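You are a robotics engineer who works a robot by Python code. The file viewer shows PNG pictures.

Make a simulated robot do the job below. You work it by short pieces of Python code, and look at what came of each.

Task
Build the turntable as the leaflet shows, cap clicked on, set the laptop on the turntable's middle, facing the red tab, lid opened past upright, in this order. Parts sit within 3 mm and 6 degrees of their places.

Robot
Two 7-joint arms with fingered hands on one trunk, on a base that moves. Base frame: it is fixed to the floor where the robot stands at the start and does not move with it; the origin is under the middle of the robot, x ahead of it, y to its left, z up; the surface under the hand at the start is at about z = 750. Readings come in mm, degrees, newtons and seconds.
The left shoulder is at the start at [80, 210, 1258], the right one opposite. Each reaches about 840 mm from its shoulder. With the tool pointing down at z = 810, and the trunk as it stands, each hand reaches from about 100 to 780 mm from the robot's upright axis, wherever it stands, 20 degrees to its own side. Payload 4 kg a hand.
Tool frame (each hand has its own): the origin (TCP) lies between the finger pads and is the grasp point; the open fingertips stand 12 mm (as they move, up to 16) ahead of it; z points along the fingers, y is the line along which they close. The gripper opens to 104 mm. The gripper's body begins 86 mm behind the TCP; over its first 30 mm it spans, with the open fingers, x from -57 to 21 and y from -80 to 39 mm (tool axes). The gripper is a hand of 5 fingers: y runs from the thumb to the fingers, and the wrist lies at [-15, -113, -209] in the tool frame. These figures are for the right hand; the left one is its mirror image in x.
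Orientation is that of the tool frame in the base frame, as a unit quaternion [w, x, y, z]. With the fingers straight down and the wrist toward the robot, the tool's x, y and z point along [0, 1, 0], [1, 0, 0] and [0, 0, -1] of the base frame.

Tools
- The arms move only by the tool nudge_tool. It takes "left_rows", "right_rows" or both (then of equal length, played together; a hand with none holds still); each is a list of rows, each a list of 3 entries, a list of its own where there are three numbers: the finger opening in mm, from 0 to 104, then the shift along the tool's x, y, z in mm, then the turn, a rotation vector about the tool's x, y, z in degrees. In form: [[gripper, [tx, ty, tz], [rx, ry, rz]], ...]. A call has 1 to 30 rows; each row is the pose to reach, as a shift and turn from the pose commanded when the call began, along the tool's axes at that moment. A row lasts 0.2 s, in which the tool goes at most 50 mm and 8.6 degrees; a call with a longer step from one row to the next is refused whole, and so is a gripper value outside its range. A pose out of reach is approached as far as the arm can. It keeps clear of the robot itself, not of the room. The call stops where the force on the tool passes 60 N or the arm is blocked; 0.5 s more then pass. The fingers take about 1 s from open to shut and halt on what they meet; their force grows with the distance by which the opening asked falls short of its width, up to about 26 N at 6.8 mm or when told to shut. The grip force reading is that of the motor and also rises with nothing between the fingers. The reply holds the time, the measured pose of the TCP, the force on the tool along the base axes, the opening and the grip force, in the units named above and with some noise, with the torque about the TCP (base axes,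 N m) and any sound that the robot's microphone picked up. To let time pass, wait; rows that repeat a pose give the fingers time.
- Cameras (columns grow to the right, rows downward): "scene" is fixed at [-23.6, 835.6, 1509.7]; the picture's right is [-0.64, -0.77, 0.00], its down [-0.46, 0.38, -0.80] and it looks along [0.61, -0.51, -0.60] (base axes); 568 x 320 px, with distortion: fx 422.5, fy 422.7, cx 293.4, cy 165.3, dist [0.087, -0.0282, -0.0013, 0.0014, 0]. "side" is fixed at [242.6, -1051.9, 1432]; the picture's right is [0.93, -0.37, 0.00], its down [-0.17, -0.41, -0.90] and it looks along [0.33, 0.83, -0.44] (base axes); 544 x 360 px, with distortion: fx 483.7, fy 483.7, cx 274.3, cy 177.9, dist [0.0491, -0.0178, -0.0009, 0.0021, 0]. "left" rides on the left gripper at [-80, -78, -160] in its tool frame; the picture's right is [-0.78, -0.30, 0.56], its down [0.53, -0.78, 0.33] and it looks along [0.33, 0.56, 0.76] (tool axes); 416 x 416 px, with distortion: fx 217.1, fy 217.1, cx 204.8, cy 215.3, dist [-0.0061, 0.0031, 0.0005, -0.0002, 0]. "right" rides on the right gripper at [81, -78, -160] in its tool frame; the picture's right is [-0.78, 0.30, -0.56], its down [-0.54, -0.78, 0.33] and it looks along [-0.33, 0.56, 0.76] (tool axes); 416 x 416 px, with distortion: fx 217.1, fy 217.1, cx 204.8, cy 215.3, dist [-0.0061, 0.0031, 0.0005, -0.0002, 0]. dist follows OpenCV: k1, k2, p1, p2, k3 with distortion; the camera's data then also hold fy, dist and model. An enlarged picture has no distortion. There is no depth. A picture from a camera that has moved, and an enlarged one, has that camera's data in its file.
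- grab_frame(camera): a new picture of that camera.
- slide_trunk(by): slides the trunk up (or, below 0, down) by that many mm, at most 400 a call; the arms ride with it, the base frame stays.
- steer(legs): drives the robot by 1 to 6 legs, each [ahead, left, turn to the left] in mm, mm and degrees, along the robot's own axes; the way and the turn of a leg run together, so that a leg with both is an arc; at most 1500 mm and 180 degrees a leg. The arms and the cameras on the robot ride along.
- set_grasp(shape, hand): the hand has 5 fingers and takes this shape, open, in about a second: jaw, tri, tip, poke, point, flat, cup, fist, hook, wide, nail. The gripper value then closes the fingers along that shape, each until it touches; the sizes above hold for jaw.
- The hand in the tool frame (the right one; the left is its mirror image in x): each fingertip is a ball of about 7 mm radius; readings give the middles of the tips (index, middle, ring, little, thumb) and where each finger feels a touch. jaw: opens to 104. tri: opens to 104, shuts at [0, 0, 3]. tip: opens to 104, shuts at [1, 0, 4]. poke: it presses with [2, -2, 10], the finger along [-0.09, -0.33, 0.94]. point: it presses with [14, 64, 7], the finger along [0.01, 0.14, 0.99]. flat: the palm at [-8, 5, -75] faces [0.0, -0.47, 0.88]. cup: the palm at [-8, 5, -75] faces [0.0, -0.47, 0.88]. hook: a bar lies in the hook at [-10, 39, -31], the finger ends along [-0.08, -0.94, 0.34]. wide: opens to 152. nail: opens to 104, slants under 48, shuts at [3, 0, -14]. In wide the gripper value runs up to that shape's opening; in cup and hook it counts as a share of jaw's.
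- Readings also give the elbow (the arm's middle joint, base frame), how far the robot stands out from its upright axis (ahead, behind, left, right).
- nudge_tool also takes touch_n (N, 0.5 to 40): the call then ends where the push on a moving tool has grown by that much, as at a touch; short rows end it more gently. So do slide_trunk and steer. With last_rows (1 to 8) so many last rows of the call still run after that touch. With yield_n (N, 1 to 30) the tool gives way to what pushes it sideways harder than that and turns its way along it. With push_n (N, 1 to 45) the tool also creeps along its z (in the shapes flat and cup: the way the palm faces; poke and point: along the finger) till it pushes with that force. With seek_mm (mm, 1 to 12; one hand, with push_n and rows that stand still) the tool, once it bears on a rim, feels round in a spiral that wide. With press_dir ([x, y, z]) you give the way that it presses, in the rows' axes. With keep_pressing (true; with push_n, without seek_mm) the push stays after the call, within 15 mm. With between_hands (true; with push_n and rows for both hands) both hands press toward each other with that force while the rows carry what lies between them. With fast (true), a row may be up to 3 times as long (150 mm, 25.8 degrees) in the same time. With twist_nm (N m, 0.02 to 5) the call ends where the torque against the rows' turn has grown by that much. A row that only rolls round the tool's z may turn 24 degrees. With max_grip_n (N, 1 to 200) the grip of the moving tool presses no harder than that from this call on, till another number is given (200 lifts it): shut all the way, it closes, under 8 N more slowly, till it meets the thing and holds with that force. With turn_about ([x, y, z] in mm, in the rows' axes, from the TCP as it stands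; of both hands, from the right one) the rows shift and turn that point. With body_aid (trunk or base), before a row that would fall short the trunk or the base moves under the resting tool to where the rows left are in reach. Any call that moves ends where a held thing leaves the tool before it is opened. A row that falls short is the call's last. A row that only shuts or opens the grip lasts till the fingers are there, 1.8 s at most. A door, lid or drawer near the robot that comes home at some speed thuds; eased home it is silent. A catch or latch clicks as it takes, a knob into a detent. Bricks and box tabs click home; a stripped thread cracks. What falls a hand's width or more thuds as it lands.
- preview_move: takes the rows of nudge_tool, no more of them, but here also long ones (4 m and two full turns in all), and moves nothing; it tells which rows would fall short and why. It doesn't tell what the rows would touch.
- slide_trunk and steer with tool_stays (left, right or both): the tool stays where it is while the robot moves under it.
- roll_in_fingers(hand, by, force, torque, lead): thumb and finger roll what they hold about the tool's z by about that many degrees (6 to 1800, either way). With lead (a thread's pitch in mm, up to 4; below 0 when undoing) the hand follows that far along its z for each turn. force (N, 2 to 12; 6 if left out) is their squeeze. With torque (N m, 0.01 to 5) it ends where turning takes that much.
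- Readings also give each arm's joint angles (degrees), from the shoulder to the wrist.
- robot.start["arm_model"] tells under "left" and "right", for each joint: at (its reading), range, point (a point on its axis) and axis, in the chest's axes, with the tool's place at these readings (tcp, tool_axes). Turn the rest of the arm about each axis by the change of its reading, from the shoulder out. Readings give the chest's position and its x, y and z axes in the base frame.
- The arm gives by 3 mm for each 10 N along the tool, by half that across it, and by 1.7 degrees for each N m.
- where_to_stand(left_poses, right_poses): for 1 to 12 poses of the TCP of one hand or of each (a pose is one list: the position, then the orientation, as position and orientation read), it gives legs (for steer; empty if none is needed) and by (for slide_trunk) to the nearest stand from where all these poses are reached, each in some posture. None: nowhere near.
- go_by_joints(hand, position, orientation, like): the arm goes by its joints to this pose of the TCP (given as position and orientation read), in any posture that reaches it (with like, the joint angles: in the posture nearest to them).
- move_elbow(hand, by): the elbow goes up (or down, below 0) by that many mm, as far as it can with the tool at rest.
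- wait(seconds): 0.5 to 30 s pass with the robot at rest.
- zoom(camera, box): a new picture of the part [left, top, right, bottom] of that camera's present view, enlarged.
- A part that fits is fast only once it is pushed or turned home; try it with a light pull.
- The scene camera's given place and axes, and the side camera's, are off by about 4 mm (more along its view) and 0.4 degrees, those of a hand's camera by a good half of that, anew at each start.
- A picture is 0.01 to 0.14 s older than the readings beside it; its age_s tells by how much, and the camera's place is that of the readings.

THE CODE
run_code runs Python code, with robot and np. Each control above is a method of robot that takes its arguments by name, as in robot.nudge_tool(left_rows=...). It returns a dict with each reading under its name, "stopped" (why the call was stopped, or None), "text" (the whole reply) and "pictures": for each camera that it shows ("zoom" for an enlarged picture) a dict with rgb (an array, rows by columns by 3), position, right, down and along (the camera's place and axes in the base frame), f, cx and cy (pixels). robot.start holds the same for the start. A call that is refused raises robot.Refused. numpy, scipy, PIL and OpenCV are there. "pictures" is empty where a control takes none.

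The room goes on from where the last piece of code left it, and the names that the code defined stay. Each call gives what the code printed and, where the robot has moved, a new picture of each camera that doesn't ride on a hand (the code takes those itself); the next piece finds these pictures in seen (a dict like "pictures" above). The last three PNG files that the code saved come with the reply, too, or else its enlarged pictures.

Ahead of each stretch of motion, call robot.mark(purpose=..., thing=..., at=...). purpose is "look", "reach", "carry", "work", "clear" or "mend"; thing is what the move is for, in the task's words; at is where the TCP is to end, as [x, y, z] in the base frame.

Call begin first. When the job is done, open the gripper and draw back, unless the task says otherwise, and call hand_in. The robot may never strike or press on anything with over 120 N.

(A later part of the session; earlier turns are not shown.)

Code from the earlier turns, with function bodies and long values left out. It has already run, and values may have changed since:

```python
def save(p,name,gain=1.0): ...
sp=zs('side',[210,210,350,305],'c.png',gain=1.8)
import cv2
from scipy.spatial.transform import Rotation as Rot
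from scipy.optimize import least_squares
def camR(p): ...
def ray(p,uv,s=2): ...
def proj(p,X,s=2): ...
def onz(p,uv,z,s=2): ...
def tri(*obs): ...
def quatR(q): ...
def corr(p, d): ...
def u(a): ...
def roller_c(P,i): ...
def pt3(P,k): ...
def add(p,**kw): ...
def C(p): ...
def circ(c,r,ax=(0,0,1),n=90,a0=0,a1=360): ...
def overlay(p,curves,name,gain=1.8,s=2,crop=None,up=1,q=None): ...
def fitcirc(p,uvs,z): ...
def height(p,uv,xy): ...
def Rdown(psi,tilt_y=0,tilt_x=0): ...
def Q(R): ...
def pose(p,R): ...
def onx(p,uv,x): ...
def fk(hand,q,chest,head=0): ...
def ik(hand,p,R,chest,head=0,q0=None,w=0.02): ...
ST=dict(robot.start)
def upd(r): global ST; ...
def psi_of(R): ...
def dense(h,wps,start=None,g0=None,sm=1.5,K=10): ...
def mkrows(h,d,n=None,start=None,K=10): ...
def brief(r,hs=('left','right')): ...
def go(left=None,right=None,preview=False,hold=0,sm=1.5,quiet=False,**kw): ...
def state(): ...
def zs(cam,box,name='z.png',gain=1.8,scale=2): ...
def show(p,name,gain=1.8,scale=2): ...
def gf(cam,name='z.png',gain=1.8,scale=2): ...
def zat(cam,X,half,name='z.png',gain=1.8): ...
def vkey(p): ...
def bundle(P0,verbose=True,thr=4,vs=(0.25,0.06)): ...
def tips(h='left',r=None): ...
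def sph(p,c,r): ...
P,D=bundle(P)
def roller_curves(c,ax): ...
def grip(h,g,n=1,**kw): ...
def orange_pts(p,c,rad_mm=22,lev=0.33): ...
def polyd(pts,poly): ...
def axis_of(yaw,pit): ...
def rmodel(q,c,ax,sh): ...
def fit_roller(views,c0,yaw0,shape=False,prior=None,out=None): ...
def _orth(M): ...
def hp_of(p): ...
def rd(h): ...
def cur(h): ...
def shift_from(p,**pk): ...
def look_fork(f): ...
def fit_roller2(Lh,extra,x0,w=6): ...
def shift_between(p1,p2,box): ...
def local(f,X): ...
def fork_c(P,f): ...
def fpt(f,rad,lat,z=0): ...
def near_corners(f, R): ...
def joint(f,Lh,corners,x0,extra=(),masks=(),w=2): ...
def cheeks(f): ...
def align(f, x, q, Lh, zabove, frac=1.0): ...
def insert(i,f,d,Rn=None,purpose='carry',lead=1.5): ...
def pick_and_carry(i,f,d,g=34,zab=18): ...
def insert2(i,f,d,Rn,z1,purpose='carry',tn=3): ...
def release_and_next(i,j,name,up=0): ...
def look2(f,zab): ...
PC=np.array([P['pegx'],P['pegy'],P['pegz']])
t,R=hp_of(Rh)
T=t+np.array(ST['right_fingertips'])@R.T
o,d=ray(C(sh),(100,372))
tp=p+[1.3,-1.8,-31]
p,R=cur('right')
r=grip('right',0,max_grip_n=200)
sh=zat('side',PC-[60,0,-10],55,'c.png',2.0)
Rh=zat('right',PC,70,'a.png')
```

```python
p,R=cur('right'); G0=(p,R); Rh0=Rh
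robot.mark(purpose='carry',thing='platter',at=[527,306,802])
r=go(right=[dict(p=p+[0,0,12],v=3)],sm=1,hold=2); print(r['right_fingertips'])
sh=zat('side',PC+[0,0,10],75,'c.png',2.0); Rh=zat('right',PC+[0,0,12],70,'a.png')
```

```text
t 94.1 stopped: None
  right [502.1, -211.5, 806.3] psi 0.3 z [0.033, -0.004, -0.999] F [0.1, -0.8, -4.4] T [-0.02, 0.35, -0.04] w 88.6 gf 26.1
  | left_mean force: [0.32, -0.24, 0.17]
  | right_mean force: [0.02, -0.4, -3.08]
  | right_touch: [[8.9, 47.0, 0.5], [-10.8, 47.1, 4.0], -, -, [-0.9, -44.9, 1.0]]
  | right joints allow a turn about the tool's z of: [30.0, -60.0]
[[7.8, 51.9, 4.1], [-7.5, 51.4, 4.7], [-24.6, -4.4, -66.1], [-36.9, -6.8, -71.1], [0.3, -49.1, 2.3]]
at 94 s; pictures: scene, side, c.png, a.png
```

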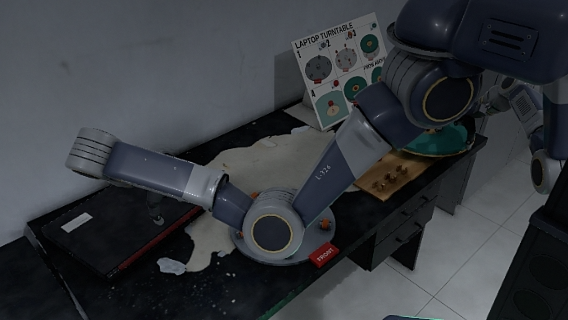

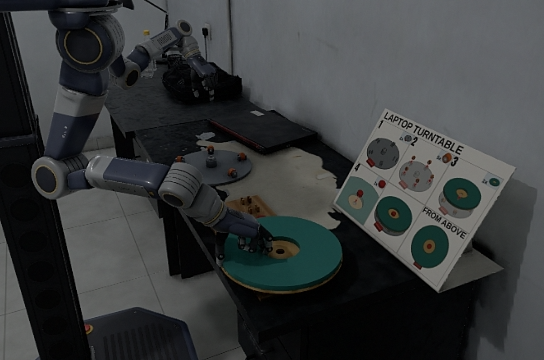

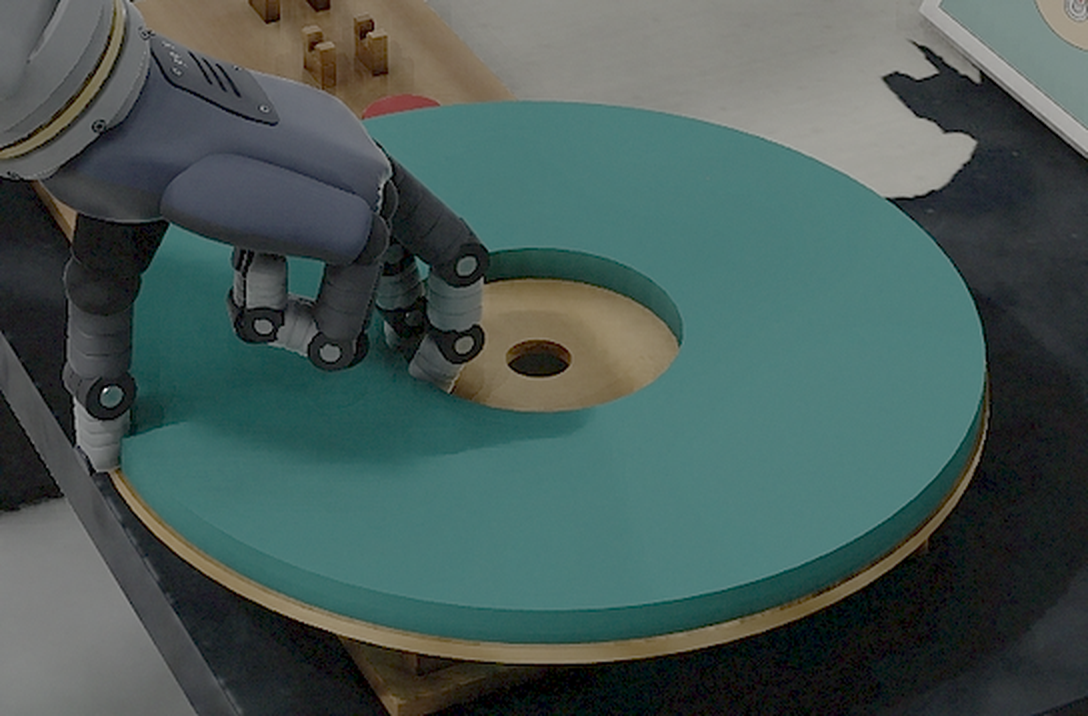

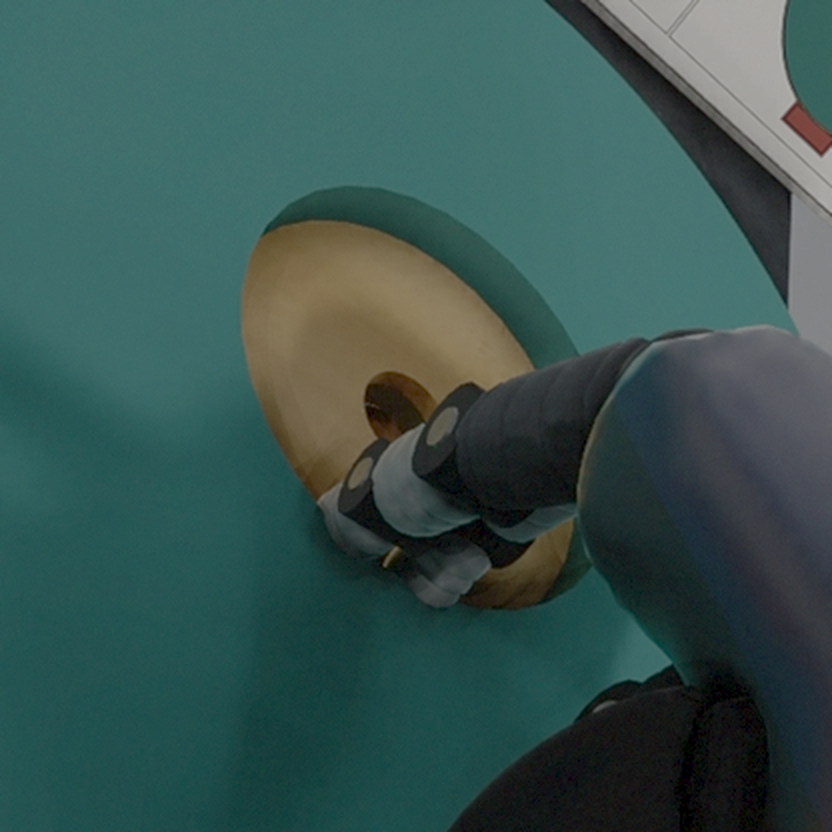

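```python
def teal_pts(p,lev=0.13,n=500):
    a=cv2.resize(p['rgb'].astype(np.float32),None,fx=2,fy=2,interpolation=cv2.INTER_CUBIC); a=cv2.GaussianBlur(a,(0,0),1.2)
    o=(a[...,1]-a[...,0])/(a[...,1]+a[...,0]+10)
    m=(o>lev).astype(np.uint8); m=cv2.morphologyEx(m,cv2.MORPH_OPEN,np.ones((5,5),np.uint8))
    cs,_=cv2.findContours(m,cv2.RETR_LIST,cv2.CHAIN_APPROX_NONE)
    pts=np.concatenate([k[:,0,:] for k in cs if len(k)>150]).astype(float)
    H,W=m.shape; pts=pts[(pts[:,0]>3)&(pts[:,1]>3)&(pts[:,0]<W-4)&(pts[:,1]<H-4)]
    return pts[::max(1,len(pts)//n)]
def nrm(x): v=np.array([np.radians(x[0]),np.radians(x[1]),1]); return v/np.linalg.norm(v)
def pl_curves(c,n): return [circ(c+n*12.1,138,n,181),circ(c,138,n,181),circ(c+n*12.1,45,n,91),circ(c,45,n,91)]
def fit_platter(views,c0,n0=(0,0),lev=0.16):
    data=[]
    for p in views:
        q=p.get('q') or C(p); sc=2*p['f']/np.linalg.norm(np.array(c0)-q['position']); data.append((q,teal_pts(p,lev),sc))
    def res(x):
        cs=pl_curves(x[:3],nrm(x[3:5])); r=[]
        for q,pts,sc in data:
            ds=[]
            for k in cs:
                k=k[(k-q['position'])@q['along']>20]; ds.append(polyd(pts,proj(q,k)))
            r.append(np.min(ds,0)/sc)
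        return np.concatenate(r)
    x=np.r_[c0,n0]
    for fs in(2,0.7,0.3): s=least_squares(res,x,loss='cauchy',f_scale=fs,max_nfev=25); x=s.x
    print('platter',np.round(x,2).tolist(),'inl %.2f'%np.mean(s.fun<0.5)); return x
x0=fit_platter([sp],PC); 
Rw=gf('right',None)
x=fit_platter([sh,Rh,Rw],PC+[0,0,9],(1,0))
overlay(sh,pl_curves(x[:3],nrm(x[3:])),'c.png'); overlay(Rw,pl_curves(x[:3],nrm(x[3:])),'a.png')
print(fit_platter([sh],x[:3],x[3:]),fit_platter([Rh,Rw],x[:3],x[3:]))
```

```text
platter [594.36, -213.01, 784.85, -0.01, 0.45] inl 0.76
platter [595.07, -210.82, 793.05, 0.16, 0.62] inl 0.28
platter [594.61, -210.79, 793.06, 0.31, 0.6] inl 0.57
platter [598.1, -208.6, 791.09, -2.05, -3.24] inl 0.16
[ 594.6 -210.8  793.1    0.3    0.6] [ 598.1 -208.6  791.1   -2.1   -3.2]
at 94 s; pictures: c.png, a.png
```

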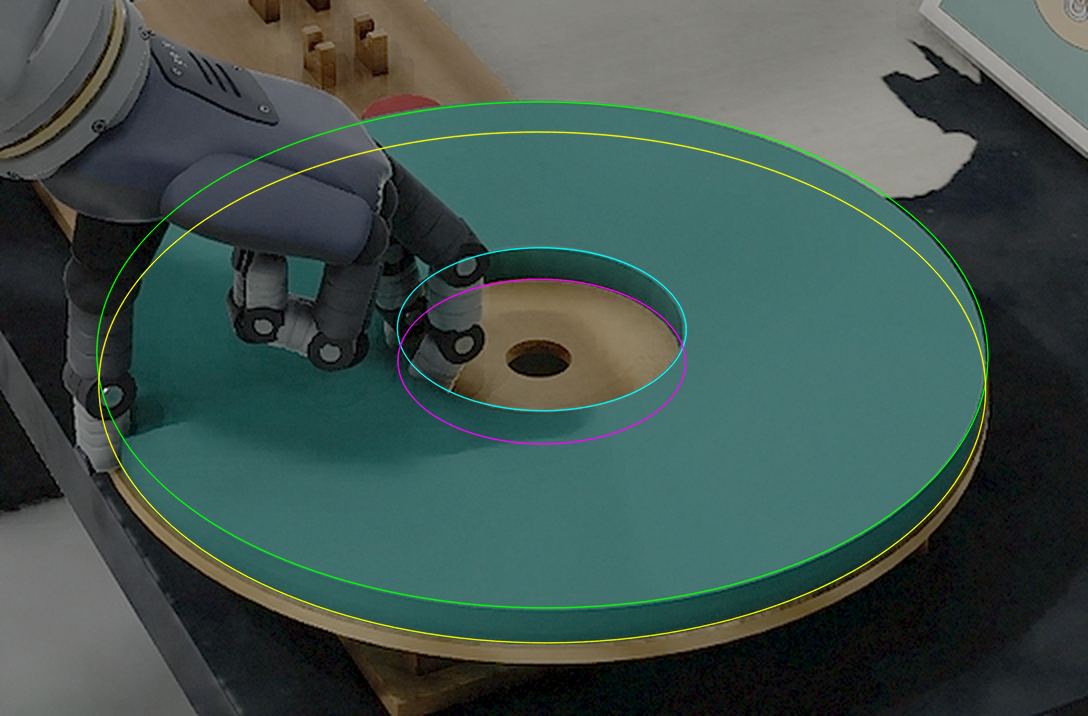

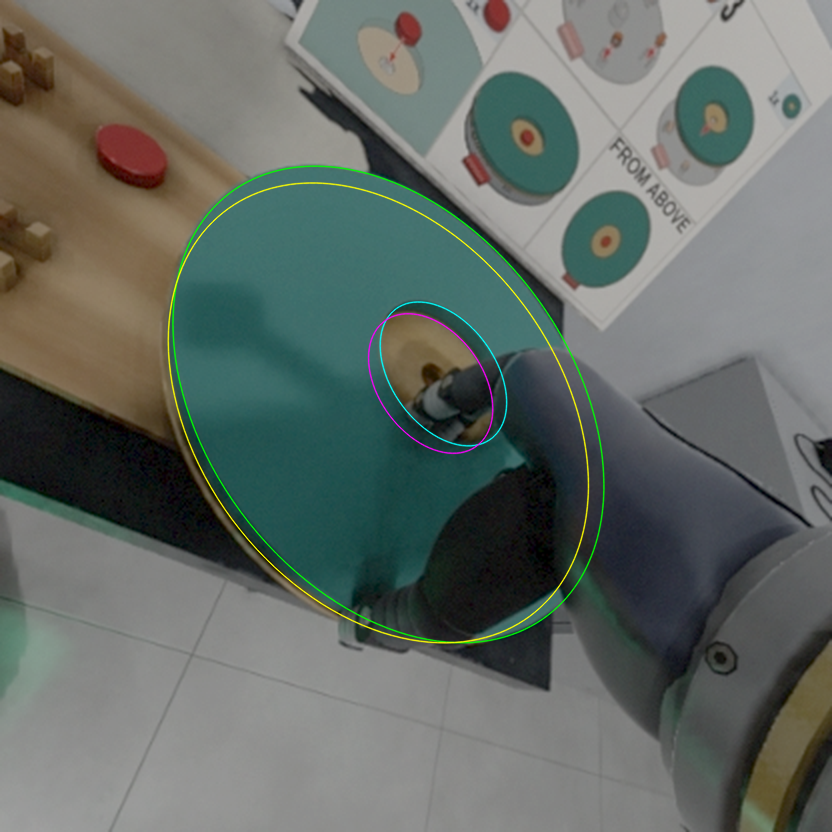

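```python
p,R=cur('right'); rel=R.T@(np.array([594.3,-210.5,793.0])-p); print(rel)
BC=np.array([P['bx'],P['by'],788.4])
Rn=Rot.from_euler('z',40,degrees=True).as_matrix()@R
tp=BC-Rn@rel
wps=[dict(p=p+[0,0,35],v=15),dict(p=tp+[0,0,42],R=Rn,v=36),dict(p=tp+[0,0,18],v=8)]
r=go(right=wps,preview=True,sm=2)
if 'every row is in reach' in r['text']:
    robot.mark(purpose='carry',thing='platter',at=[float(t) for t in tp])
    r=go(right=wps,sm=2); print(r['right_fingertips'],r['right_elbow'])
    sh=zat('side',BC+[0,0,18],50,'a.png',2.0); Lh=zat('left',BC+[0,0,10],40,'b.png',2.0); Rh=zat('right',BC+[0,0,18],45,'c.png',2.0)
```

```text
[ 1.6 90.  15.9]
22 rows
every row is in reach
right fingertips at the last pose, as now bent (base frame): [[557.0, 351.0, 822.0], [566.0, 338.0, 822.0], [533.0, 288.0, 889.0], [539.0, 278.0, 894.0], [485.0, 280.0, 819.0]]
t 98.7 stopped: None
  right [521.5, 311.6, 822.1] psi 40.2 z [0.033, 0.02, -0.999] F [0.7, -0.3, -3.6] T [-0.19, 0.28, 0.01] w 88.4 gf 26.5
  | right_touch: [[9.6, 47.9, 1.1], [-9.8, 47.1, 4.2], -, -, [0.1, -44.8, 0.6]]
  | right joints allow a turn about the tool's z of: [150.0, -190.0]
[[9.3, 51.3, 5.0], [-7.5, 51.4, 4.7], [-24.6, -4.4, -66.1], [-36.9, -6.8, -71.1], [-0.4, -51.2, 3.4]] [367.4, -65.8, 974.8]
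at 99 s; pictures: scene, side, a.png, b.png, c.png
```

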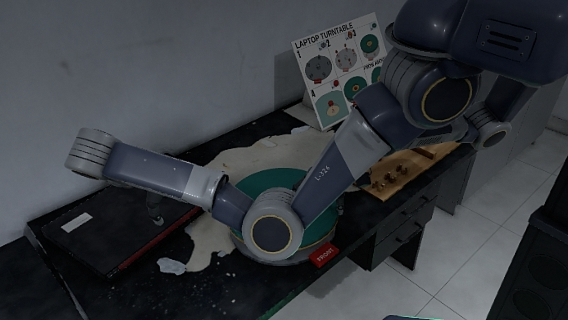

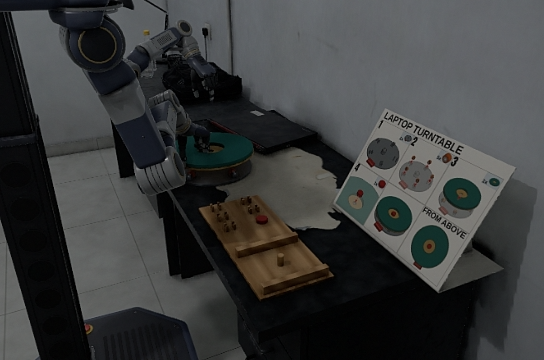

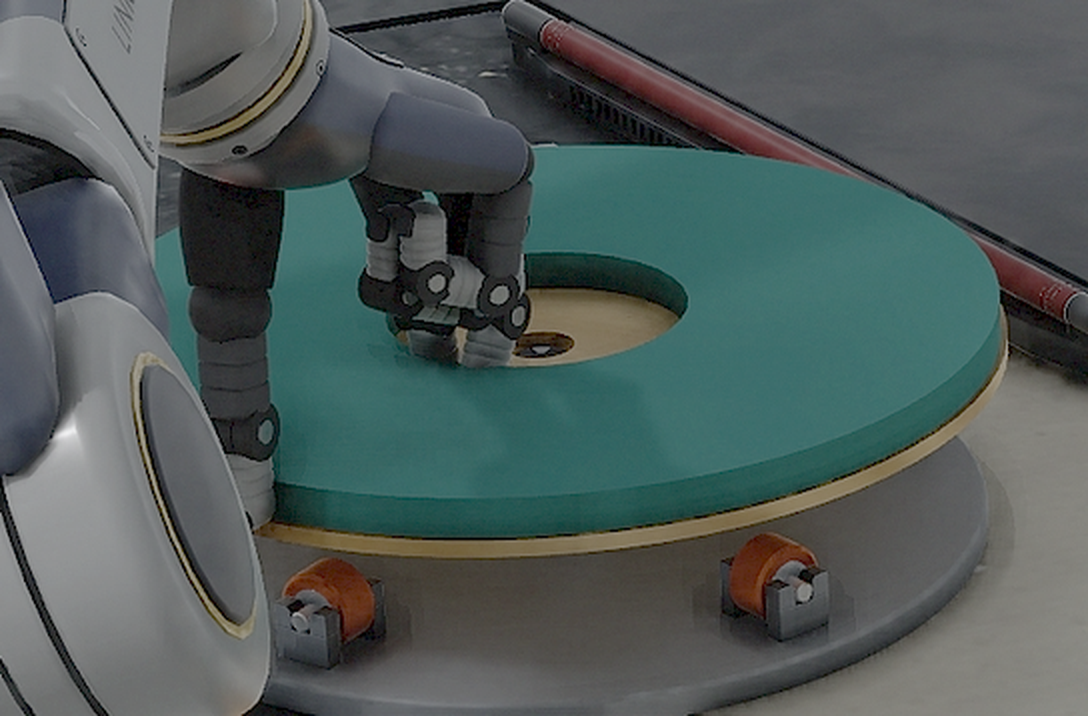

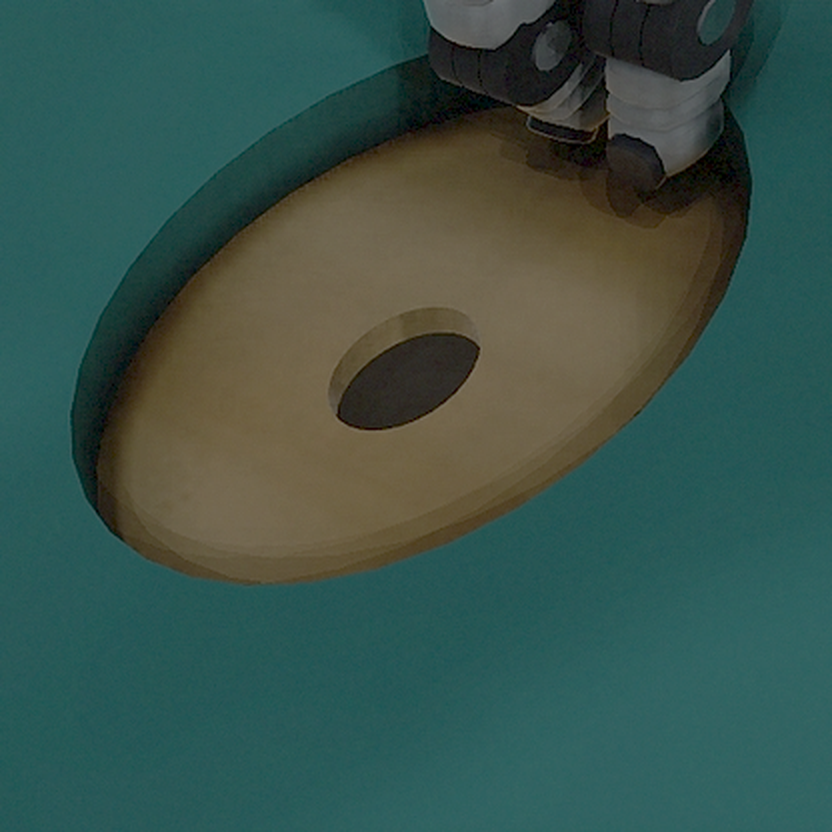

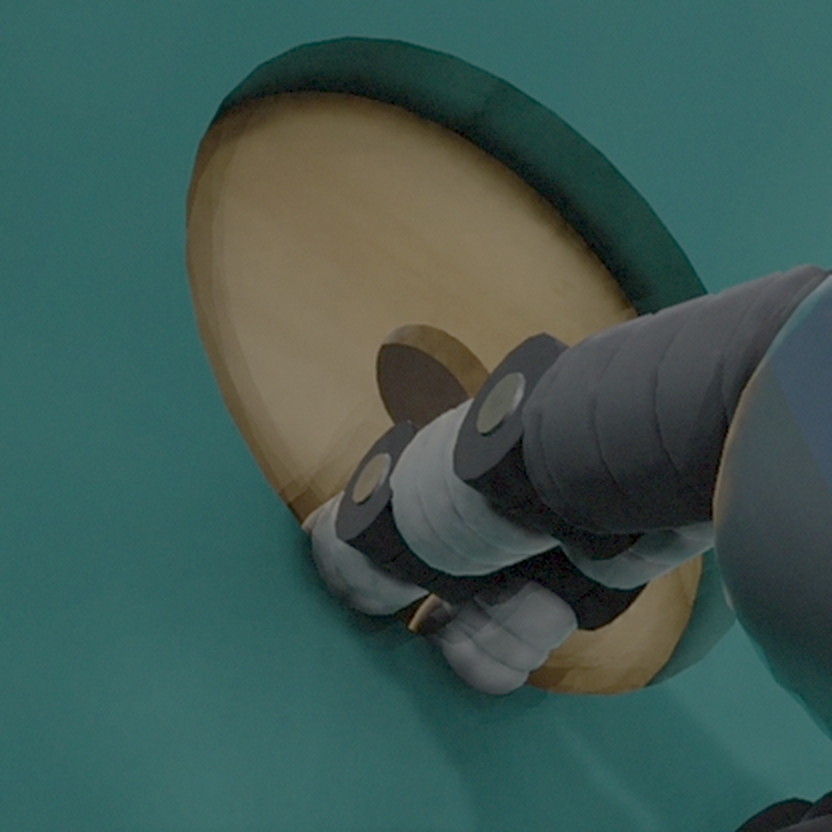

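```python
Lw=zat('left',[P['bx'],P['by'],775],75,'a.png',2.0)
print('pin pred',proj(C(Lw),pt3(P,'pin')), 'was (403,377)')
o,d=ray(C(Lw),(403,377)); X=o+d*(P['zpin']-o[2])/d[2]; print('pin seen at',X,pt3(P,'pin'))
ch=zat('scene',BC+[0,0,10],68,None); Lf=gf('left',None)
dq=pt3(P,'pin')-X
for p_ in(Lh,Lw,Lf):
    p_['q']=C(p_); p_['q']['position']=p_['q']['position']+dq
print(tri((Lh['q'],(404,368)),(C(sh),(541,345))),BC)
x=fit_platter([sh,ch,Lf,Lh],BC+[0,0,18]); print(BC-x[:3])
x2=fit_platter([sh,ch],BC+[0,0,18]); print(BC-x2[:3])
cs=pl_curves(x[:3],nrm(x[3:]))+[circ(x[:3],10.4,nrm(x[3:]))]
overlay(sh,cs,'a.png'); overlay(ch,cs,'b.png'); overlay(Lh,cs,'c.png',q=Lh['q'])
```

```text
pin pred [[402.1 374.2]] was (403,377)
pin seen at [591.3 371.7 793.1] [591.6 370.6 793.1]
(array([591.5, 371.2, 809.6]), array([0.7, 0.7])) [591.6 370.6 788.4]
platter [591.18, 370.97, 809.58, -0.23, 1.04] inl 0.36
[  0.4  -0.4 -21.2]
platter [591.26, 371.13, 809.63, -0.3, 0.98] inl 0.38
[  0.3  -0.6 -21.2]
at 99 s; pictures: a.png, b.png, c.png
```

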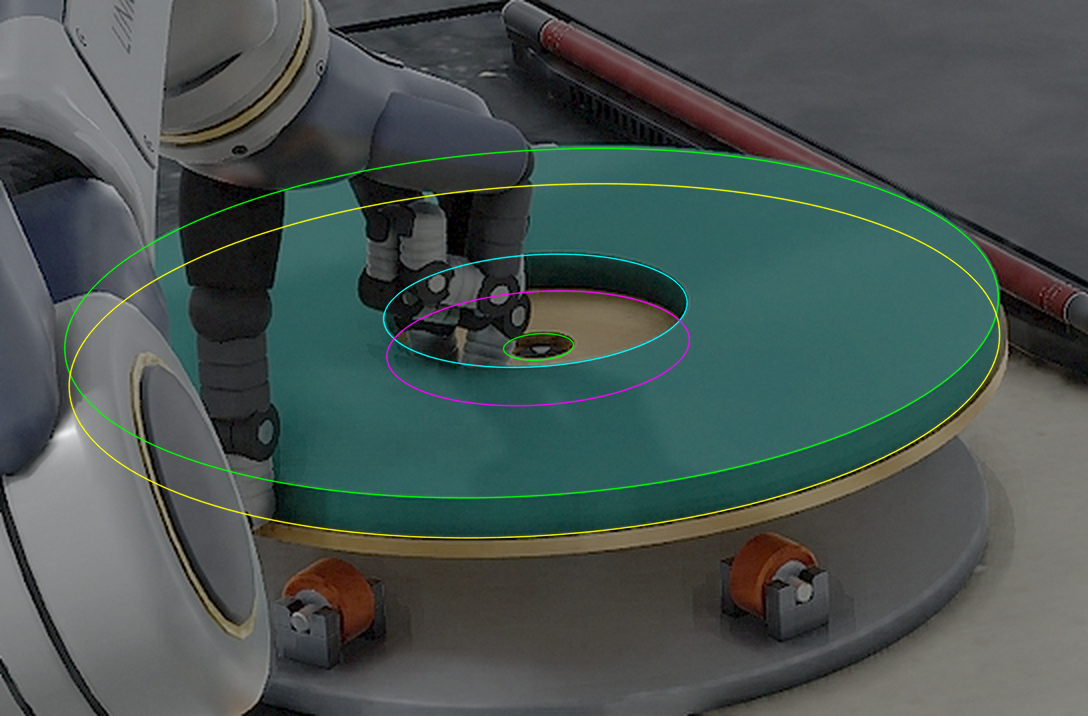

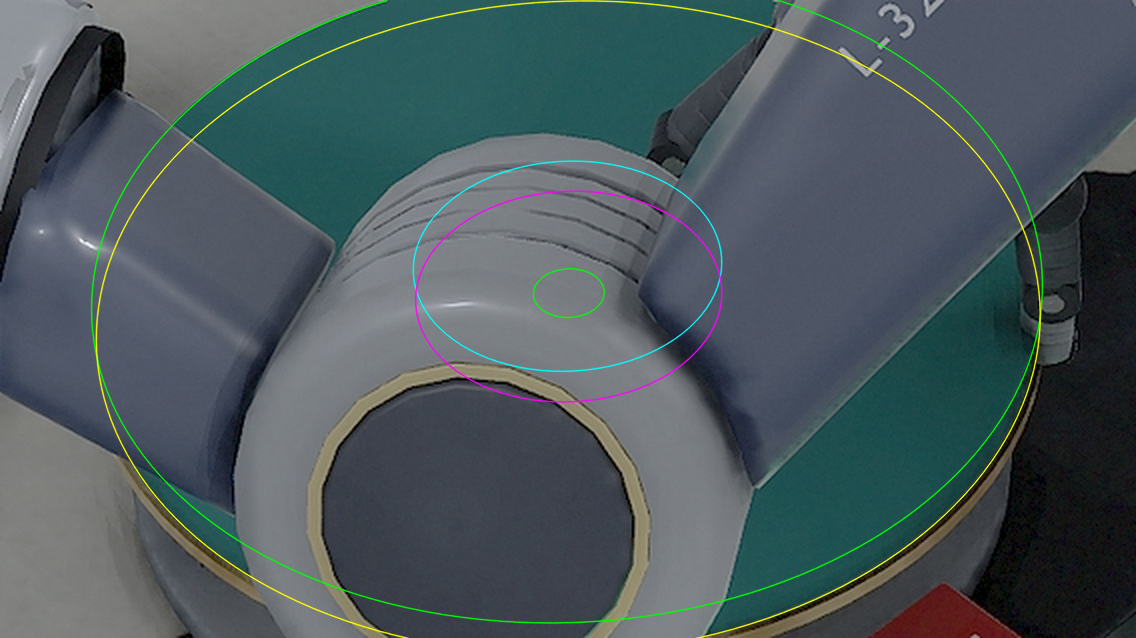

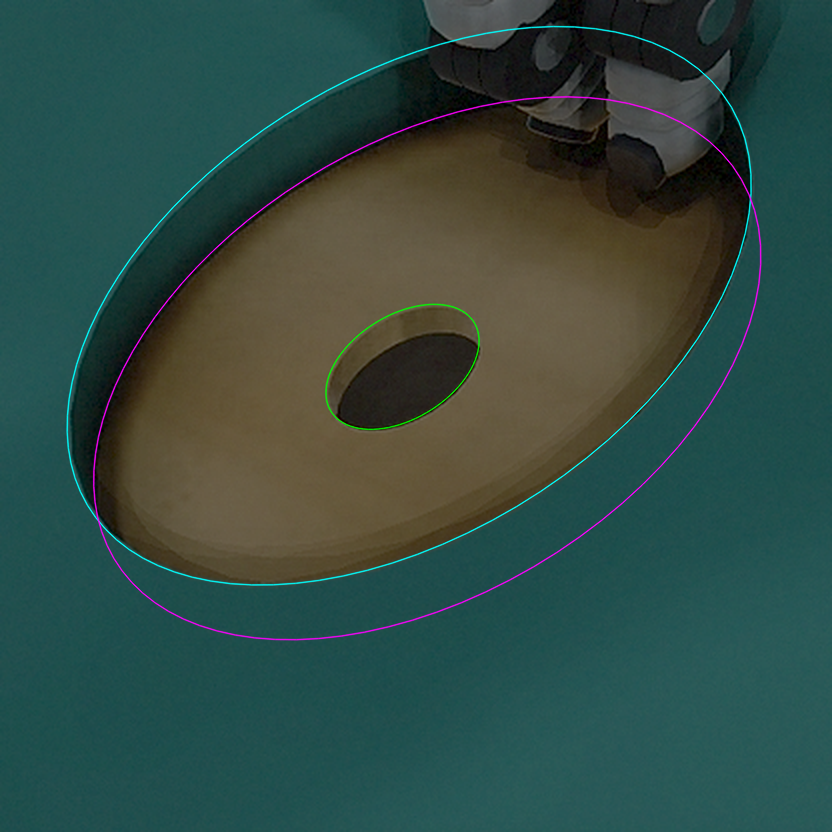

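```python
p,R=cur('right'); c=x[:3]; dR=Rot.from_rotvec(np.radians([0.7,0.2,0])).as_matrix(); print(dR@nrm(x[3:]))
tp=BC+dR@(p-c); Rn=dR@R; print(tp-p)
robot.mark(purpose='carry',thing='platter',at=[float(t) for t in tp])
r=go(right=[dict(p=tp+[0,0,10],R=Rn,v=4),dict(p=tp+[0,0,-1.5],v=2.5)],touch_n=4.5,sm=1,hold=2)
sh=zat('side',BC,50,'a.png',2.0); Lh=zat('left',BC,40,'b.png',2.0); ch=zat('scene',BC+[0,0,10],68,None)
x=fit_platter([sh,ch],BC); print(BC-x[:3])
```

```text
[-0.  0.  1.]
[  0.5  -0.6 -21.7]
t 101.1 stopped: None
  right [522.9, 310.1, 800.8] psi 39.9 z [0.029, 0.033, -0.999] F [-0.8, 0.7, -3.8] T [-0.21, 0.25, 0.01] w 88.4 gf 26.2
  | left_mean force: [-0.47, -0.02, 0.07]
  | right_mean force: [-0.18, -0.16, -3.67]
  | right_touch: [[9.9, 46.8, 1.2], [-10.1, 47.0, 3.9], -, -, [0.0, -44.9, 0.8]]
  | right joints allow a turn about the tool's z of: [150.0, -170.0]
platter [591.72, 371.06, 787.76, 0.08, -0.1] inl 0.42
[-0.1 -0.5  0.6]
at 101 s; pictures: scene, side, a.png, b.png
```

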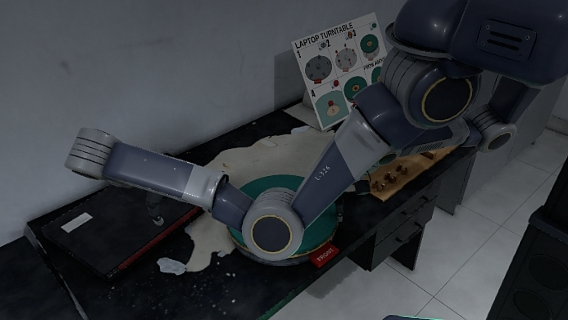

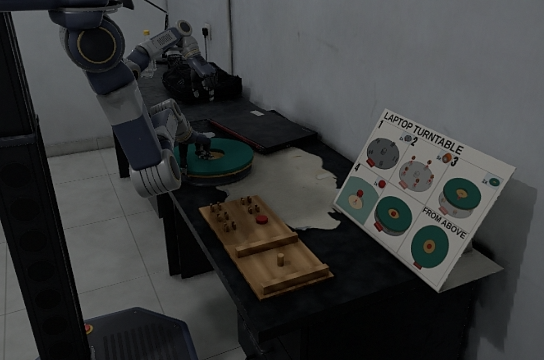

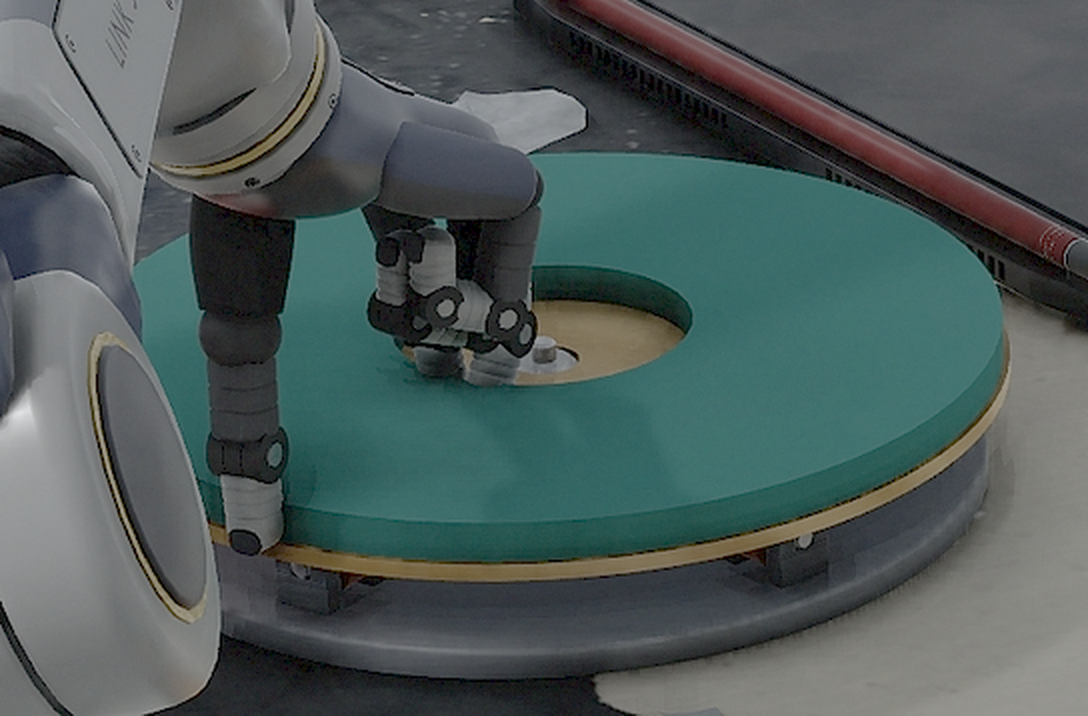

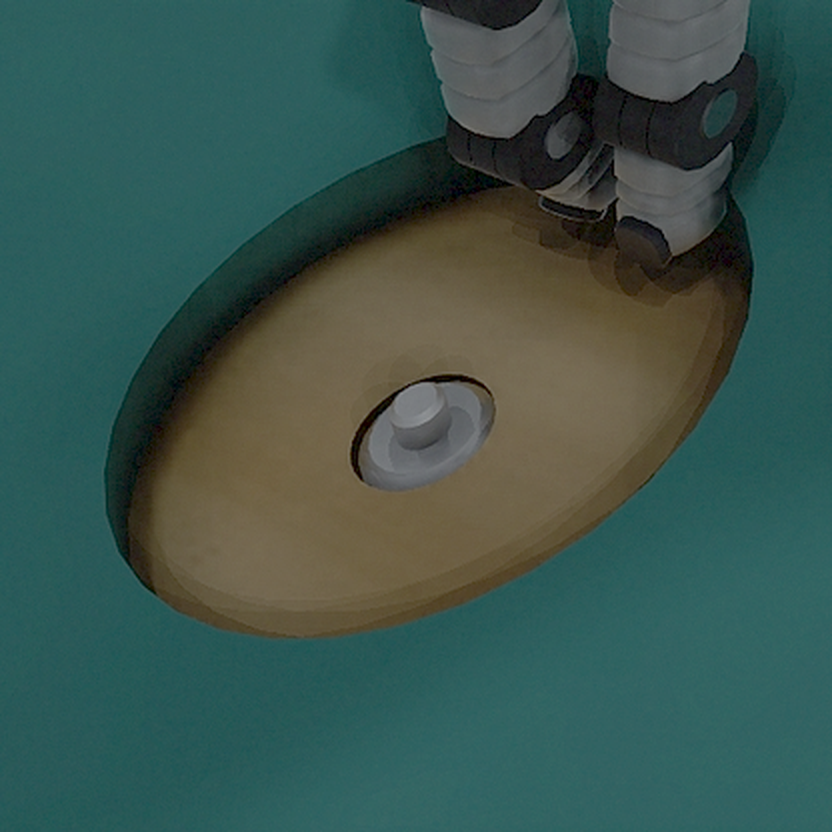

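```python
p,R=cur('right')
r=go(right=[dict(p=p+[0,0,-2.5],v=0.8)],touch_n=3,sm=0,hold=2)
sh=zat('side',BC,50,'a.png',2.0); Lh=zat('left',BC,40,'b.png',2.0); ch=zat('scene',BC+[0,0,10],68,None)
x=fit_platter([sh,ch],BC); print(BC-x[:3])
```

```text
t 102.4 stopped: stopped in row 4 (right hand): the force on the tool changed by as much as was asked; the commanded pose now lies on the row's line, as far along as the tool got
  right [522.6, 310.6, 800.6] psi 40.0 z [0.03, 0.032, -0.999] F [-0.5, -0.2, -2.9] T [-0.17, 0.25, -0.03] w 88.3 gf 25.7
  | right_touch: [[9.7, 46.3, 0.9], [-9.8, 47.3, 4.3], -, -, [-0.2, -45.5, 0.8]]
  | right joints allow a turn about the tool's z of: [150.0, -170.0]
  | stopped in row 4 (right hand): the force on the tool changed by as much as was asked; the commanded pose now lies on the row's line, as far along as the tool got
platter [591.59, 371.21, 787.63, 0.02, -0.14] inl 0.43
[-0.  -0.6  0.8]
at 102 s; pictures: scene, side, a.png, b.png
```

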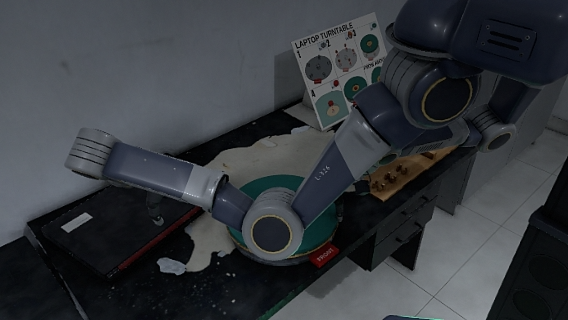

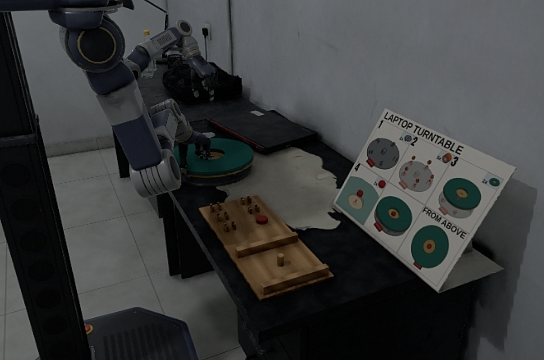

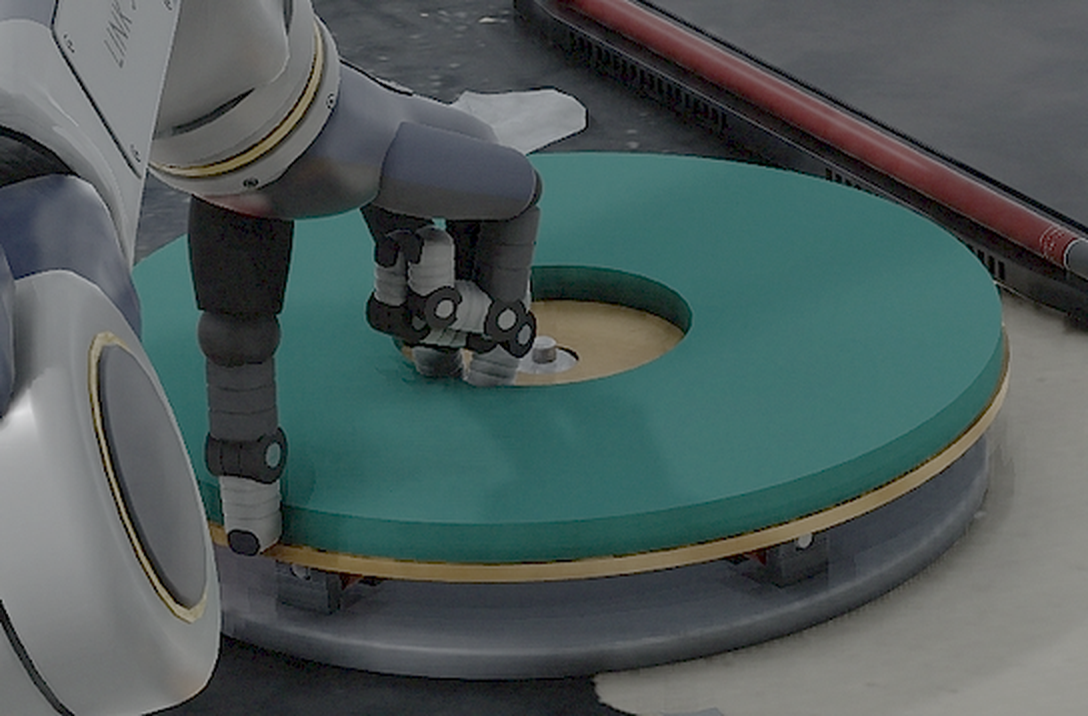

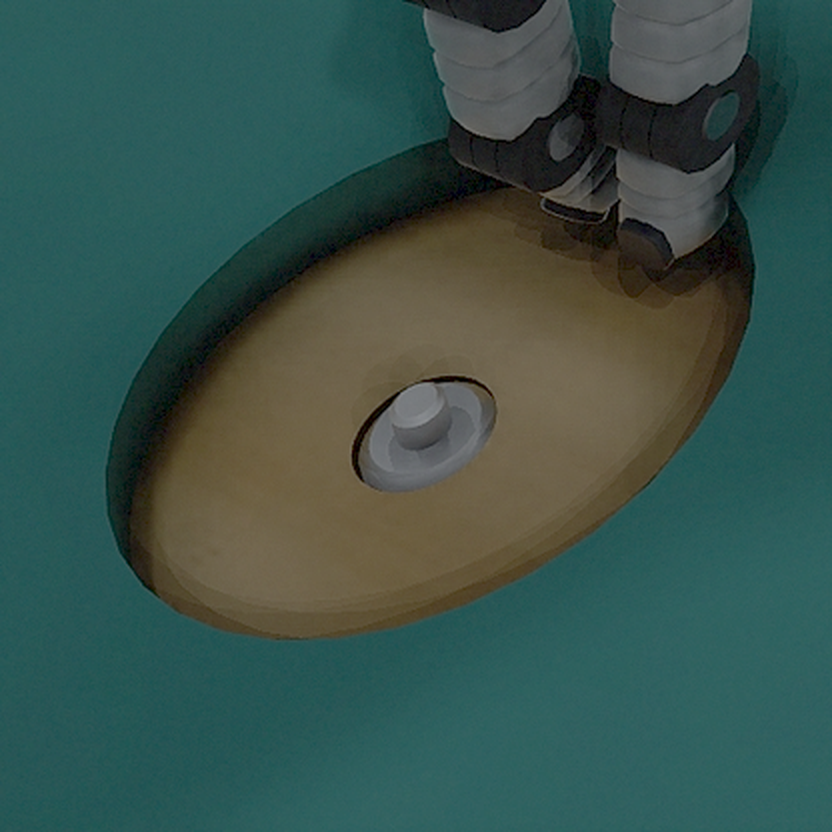

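```python
p,R=cur('right')
robot.mark(purpose='clear',thing='platter',at=[float(t) for t in p+[0,0,35]])
go(right=[dict(g=104,n=1),dict(n=2)],sm=0)
CAP=pt3(P,'cap'); Rc=Rdown(15); tp=np.array([CAP[0],CAP[1],769.5])
robot.mark(purpose='reach',thing='cap',at=[float(t) for t in tp])
r=go(right=[dict(p=p+[0,0,40],v=20),dict(p=tp+[0,0,60],R=Rc,g=50),dict(p=tp+[0,0,24],v=15)]); print(r['right_fingertips'])
Rh=zat('right',CAP,45,'a.png',2.0); sh=zat('side',CAP+[0,0,12],45,'b.png',2.0); s2=zat('side',BC,50,'c.png',2.0)
ch=zat('scene',BC+[0,0,10],68,None); x=fit_platter([s2,ch],BC)
```

```text
t 104.3 stopped: None
  right [521.6, 311.4, 800.3] psi 39.9 z [0.03, 0.032, -0.999] F [0.0, 0.3, -1.2] T [-0.01, -0.01, 0.01] w 101.8 gf 0.0
  | left_mean force: [0.06, 0.04, -0.09]
  | right_mean force: [-0.05, -0.1, -0.37]
  | right joints allow a turn about the tool's z of: [150.0, -170.0]
t 107.6 stopped: None
  right [622.6, -15.7, 792.0] psi 15.4 z [-0.002, 0.004, -1.0] F [0.0, 0.7, -0.3] T [-0.01, -0.01, 0.0] w 49.4 gf 0.1
  | right joints allow a turn about the tool's z of: [110.0, -190.0]
[[8.2, 32.2, 3.0], [-8.7, 31.7, 3.8], [-24.9, -6.3, -55.2], [-36.7, -8.1, -61.8], [0.5, -32.5, 2.5]]
platter [591.4, 370.76, 787.76, 0.07, -0.14] inl 0.46
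at 108 s; pictures: scene, side, a.png, b.png, c.png
```

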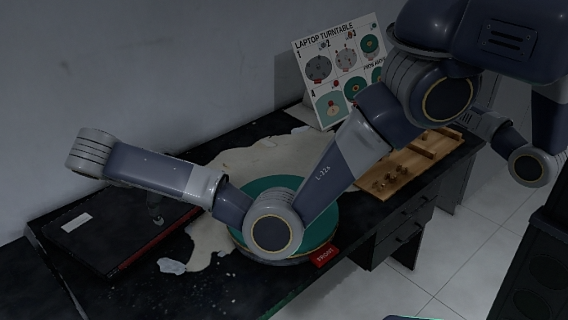

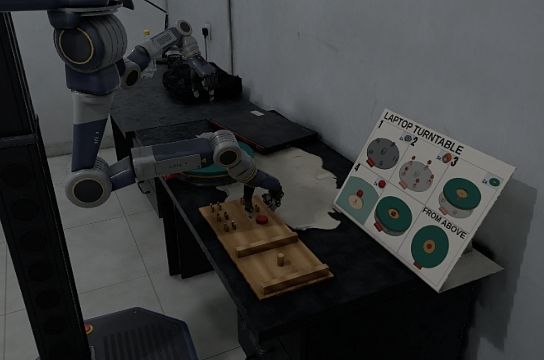

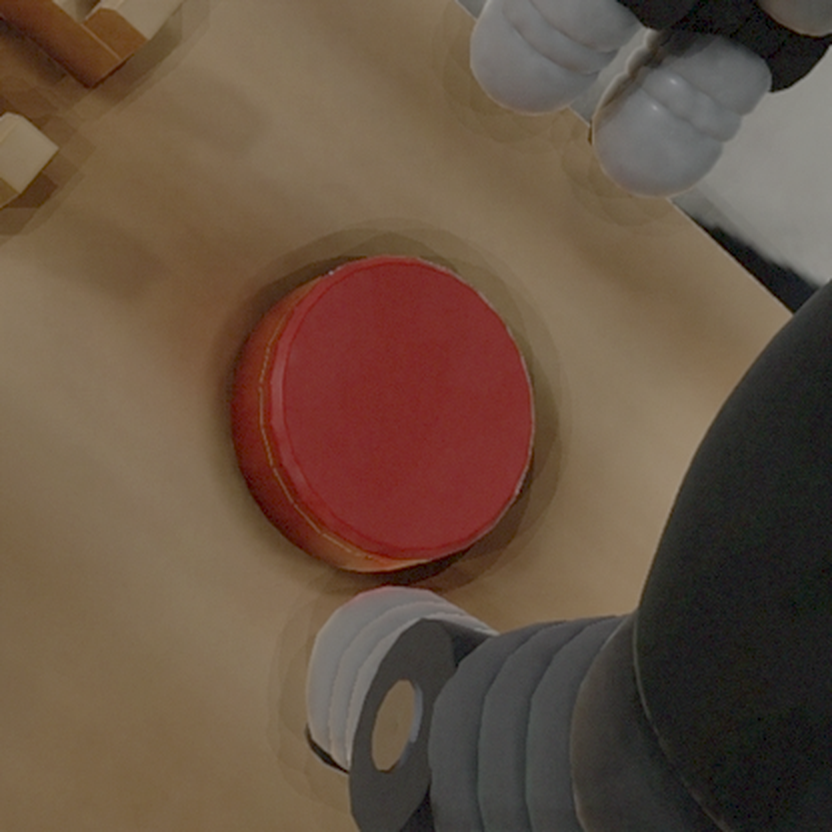

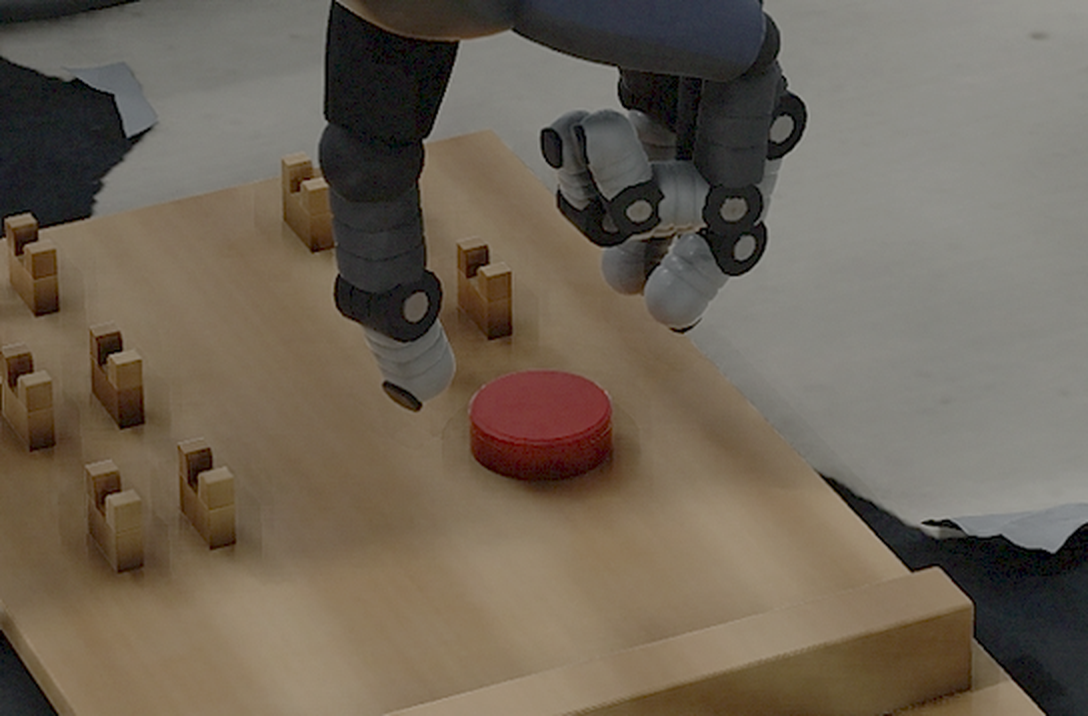

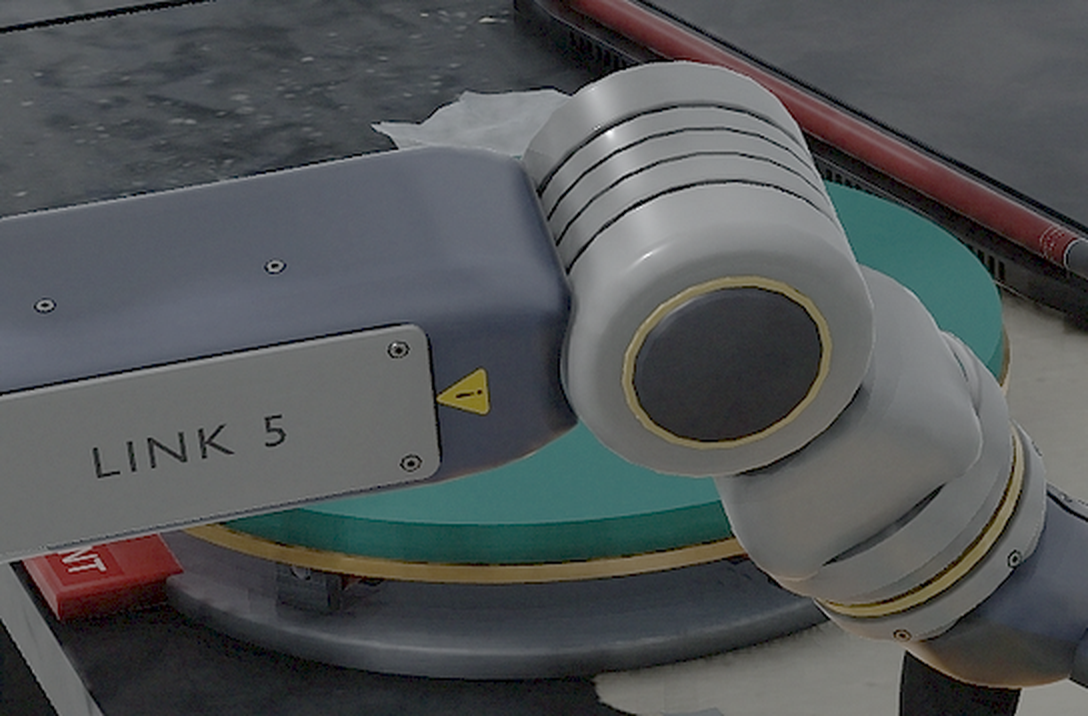

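```python
t,R=hp_of(Rh); print(t)
cp,e=tri((C(Rh),(407,404)),(C(sh),(541,404))); print('cap',cp,e,CAP)
fi=tri((C(Rh),(531,52)),(C(sh),(632,265))); fm=tri((C(Rh),(658,135)),(C(sh),(676,295))); ft=tri((C(Rh),(385,667)),(C(sh),(420,372)))
print(fi,fm,ft); print(t+np.array(ST['right_fingertips'])[[0,1,4]]@R.T)
mid=((fi[0]+fm[0])/2+ft[0])/2; print('mid',mid,'cap-mid in tool',R.T@(cp-mid))
```

```text
[623.6 -14.9 792. ]
cap [623.3 -15.1 765.5] [0.2 0.2] [622.7 -16.4 765.9]
(array([652.2,   2.7, 785.5]), array([0.3, 0.3])) (array([656.3, -13.9, 785.9]), array([0.5, 0.5])) (array([593.1, -22. , 784.5]), array([0.5, 0.5]))
[[652.5   1.6 789.1]
 [656.4 -14.9 788.1]
 [592.1 -22.9 789.4]]
mid [623.7 -13.8 785.1] cap-mid in tool [-1.3 -0.7 19.6]
at 108 s; pictures: none, as the robot has not moved
```

```python
p,R=cur('right'); tp=p+[cp[0]-mid[0],cp[1]-mid[1],-21.9]
robot.mark(purpose='reach',thing='cap',at=[float(t) for t in tp])
r=go(right=[dict(p=tp+[0,0,4],v=5),dict(p=tp,v=2.5)],touch_n=3,sm=1)
r=grip('right',0,max_grip_n=16)
Rh=zat('right',CAP,45,'a.png',2.0); sh=zat('side',CAP+[0,0,12],45,'b.png',2.0)
```

```text
t 109.3 stopped: None
  right [622.0, -16.1, 769.9] psi 15.4 z [-0.002, 0.007, -1.0] F [0.1, 0.6, 1.3] T [-0.03, -0.05, 0.03] w 50.6 gf 0.1
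  | right_touch: [-, [-12.6, 30.5, 11.8], -, -, -]
  | right joints allow a turn about the tool's z of: [130.0, -190.0]
t 110.0 stopped: None
  right [622.1, -17.0, 771.5] psi 15.3 z [-0.003, 0.002, -1.0] F [-3.3, -0.5, 3.6] T [-0.02, 0.1, 0.02] w 40.5 gf 0.1
  | left_mean force: [0.27, -0.23, 0.0]
  | right_mean force: [-0.53, -0.2, 2.7]
  | right_touch: [-, -, -, -, [3.4, -33.2, 11.7]]
  | right joints allow a turn about the tool's z of: [130.0, -190.0]
[[8.0, 25.7, 3.4], [-8.6, 24.0, 3.9], [-24.9, -6.3, -55.2], [-36.7, -8.1, -61.8], [0.0, -28.7, 3.0]]
at 110 s; pictures: scene, side, a.png, b.png
```

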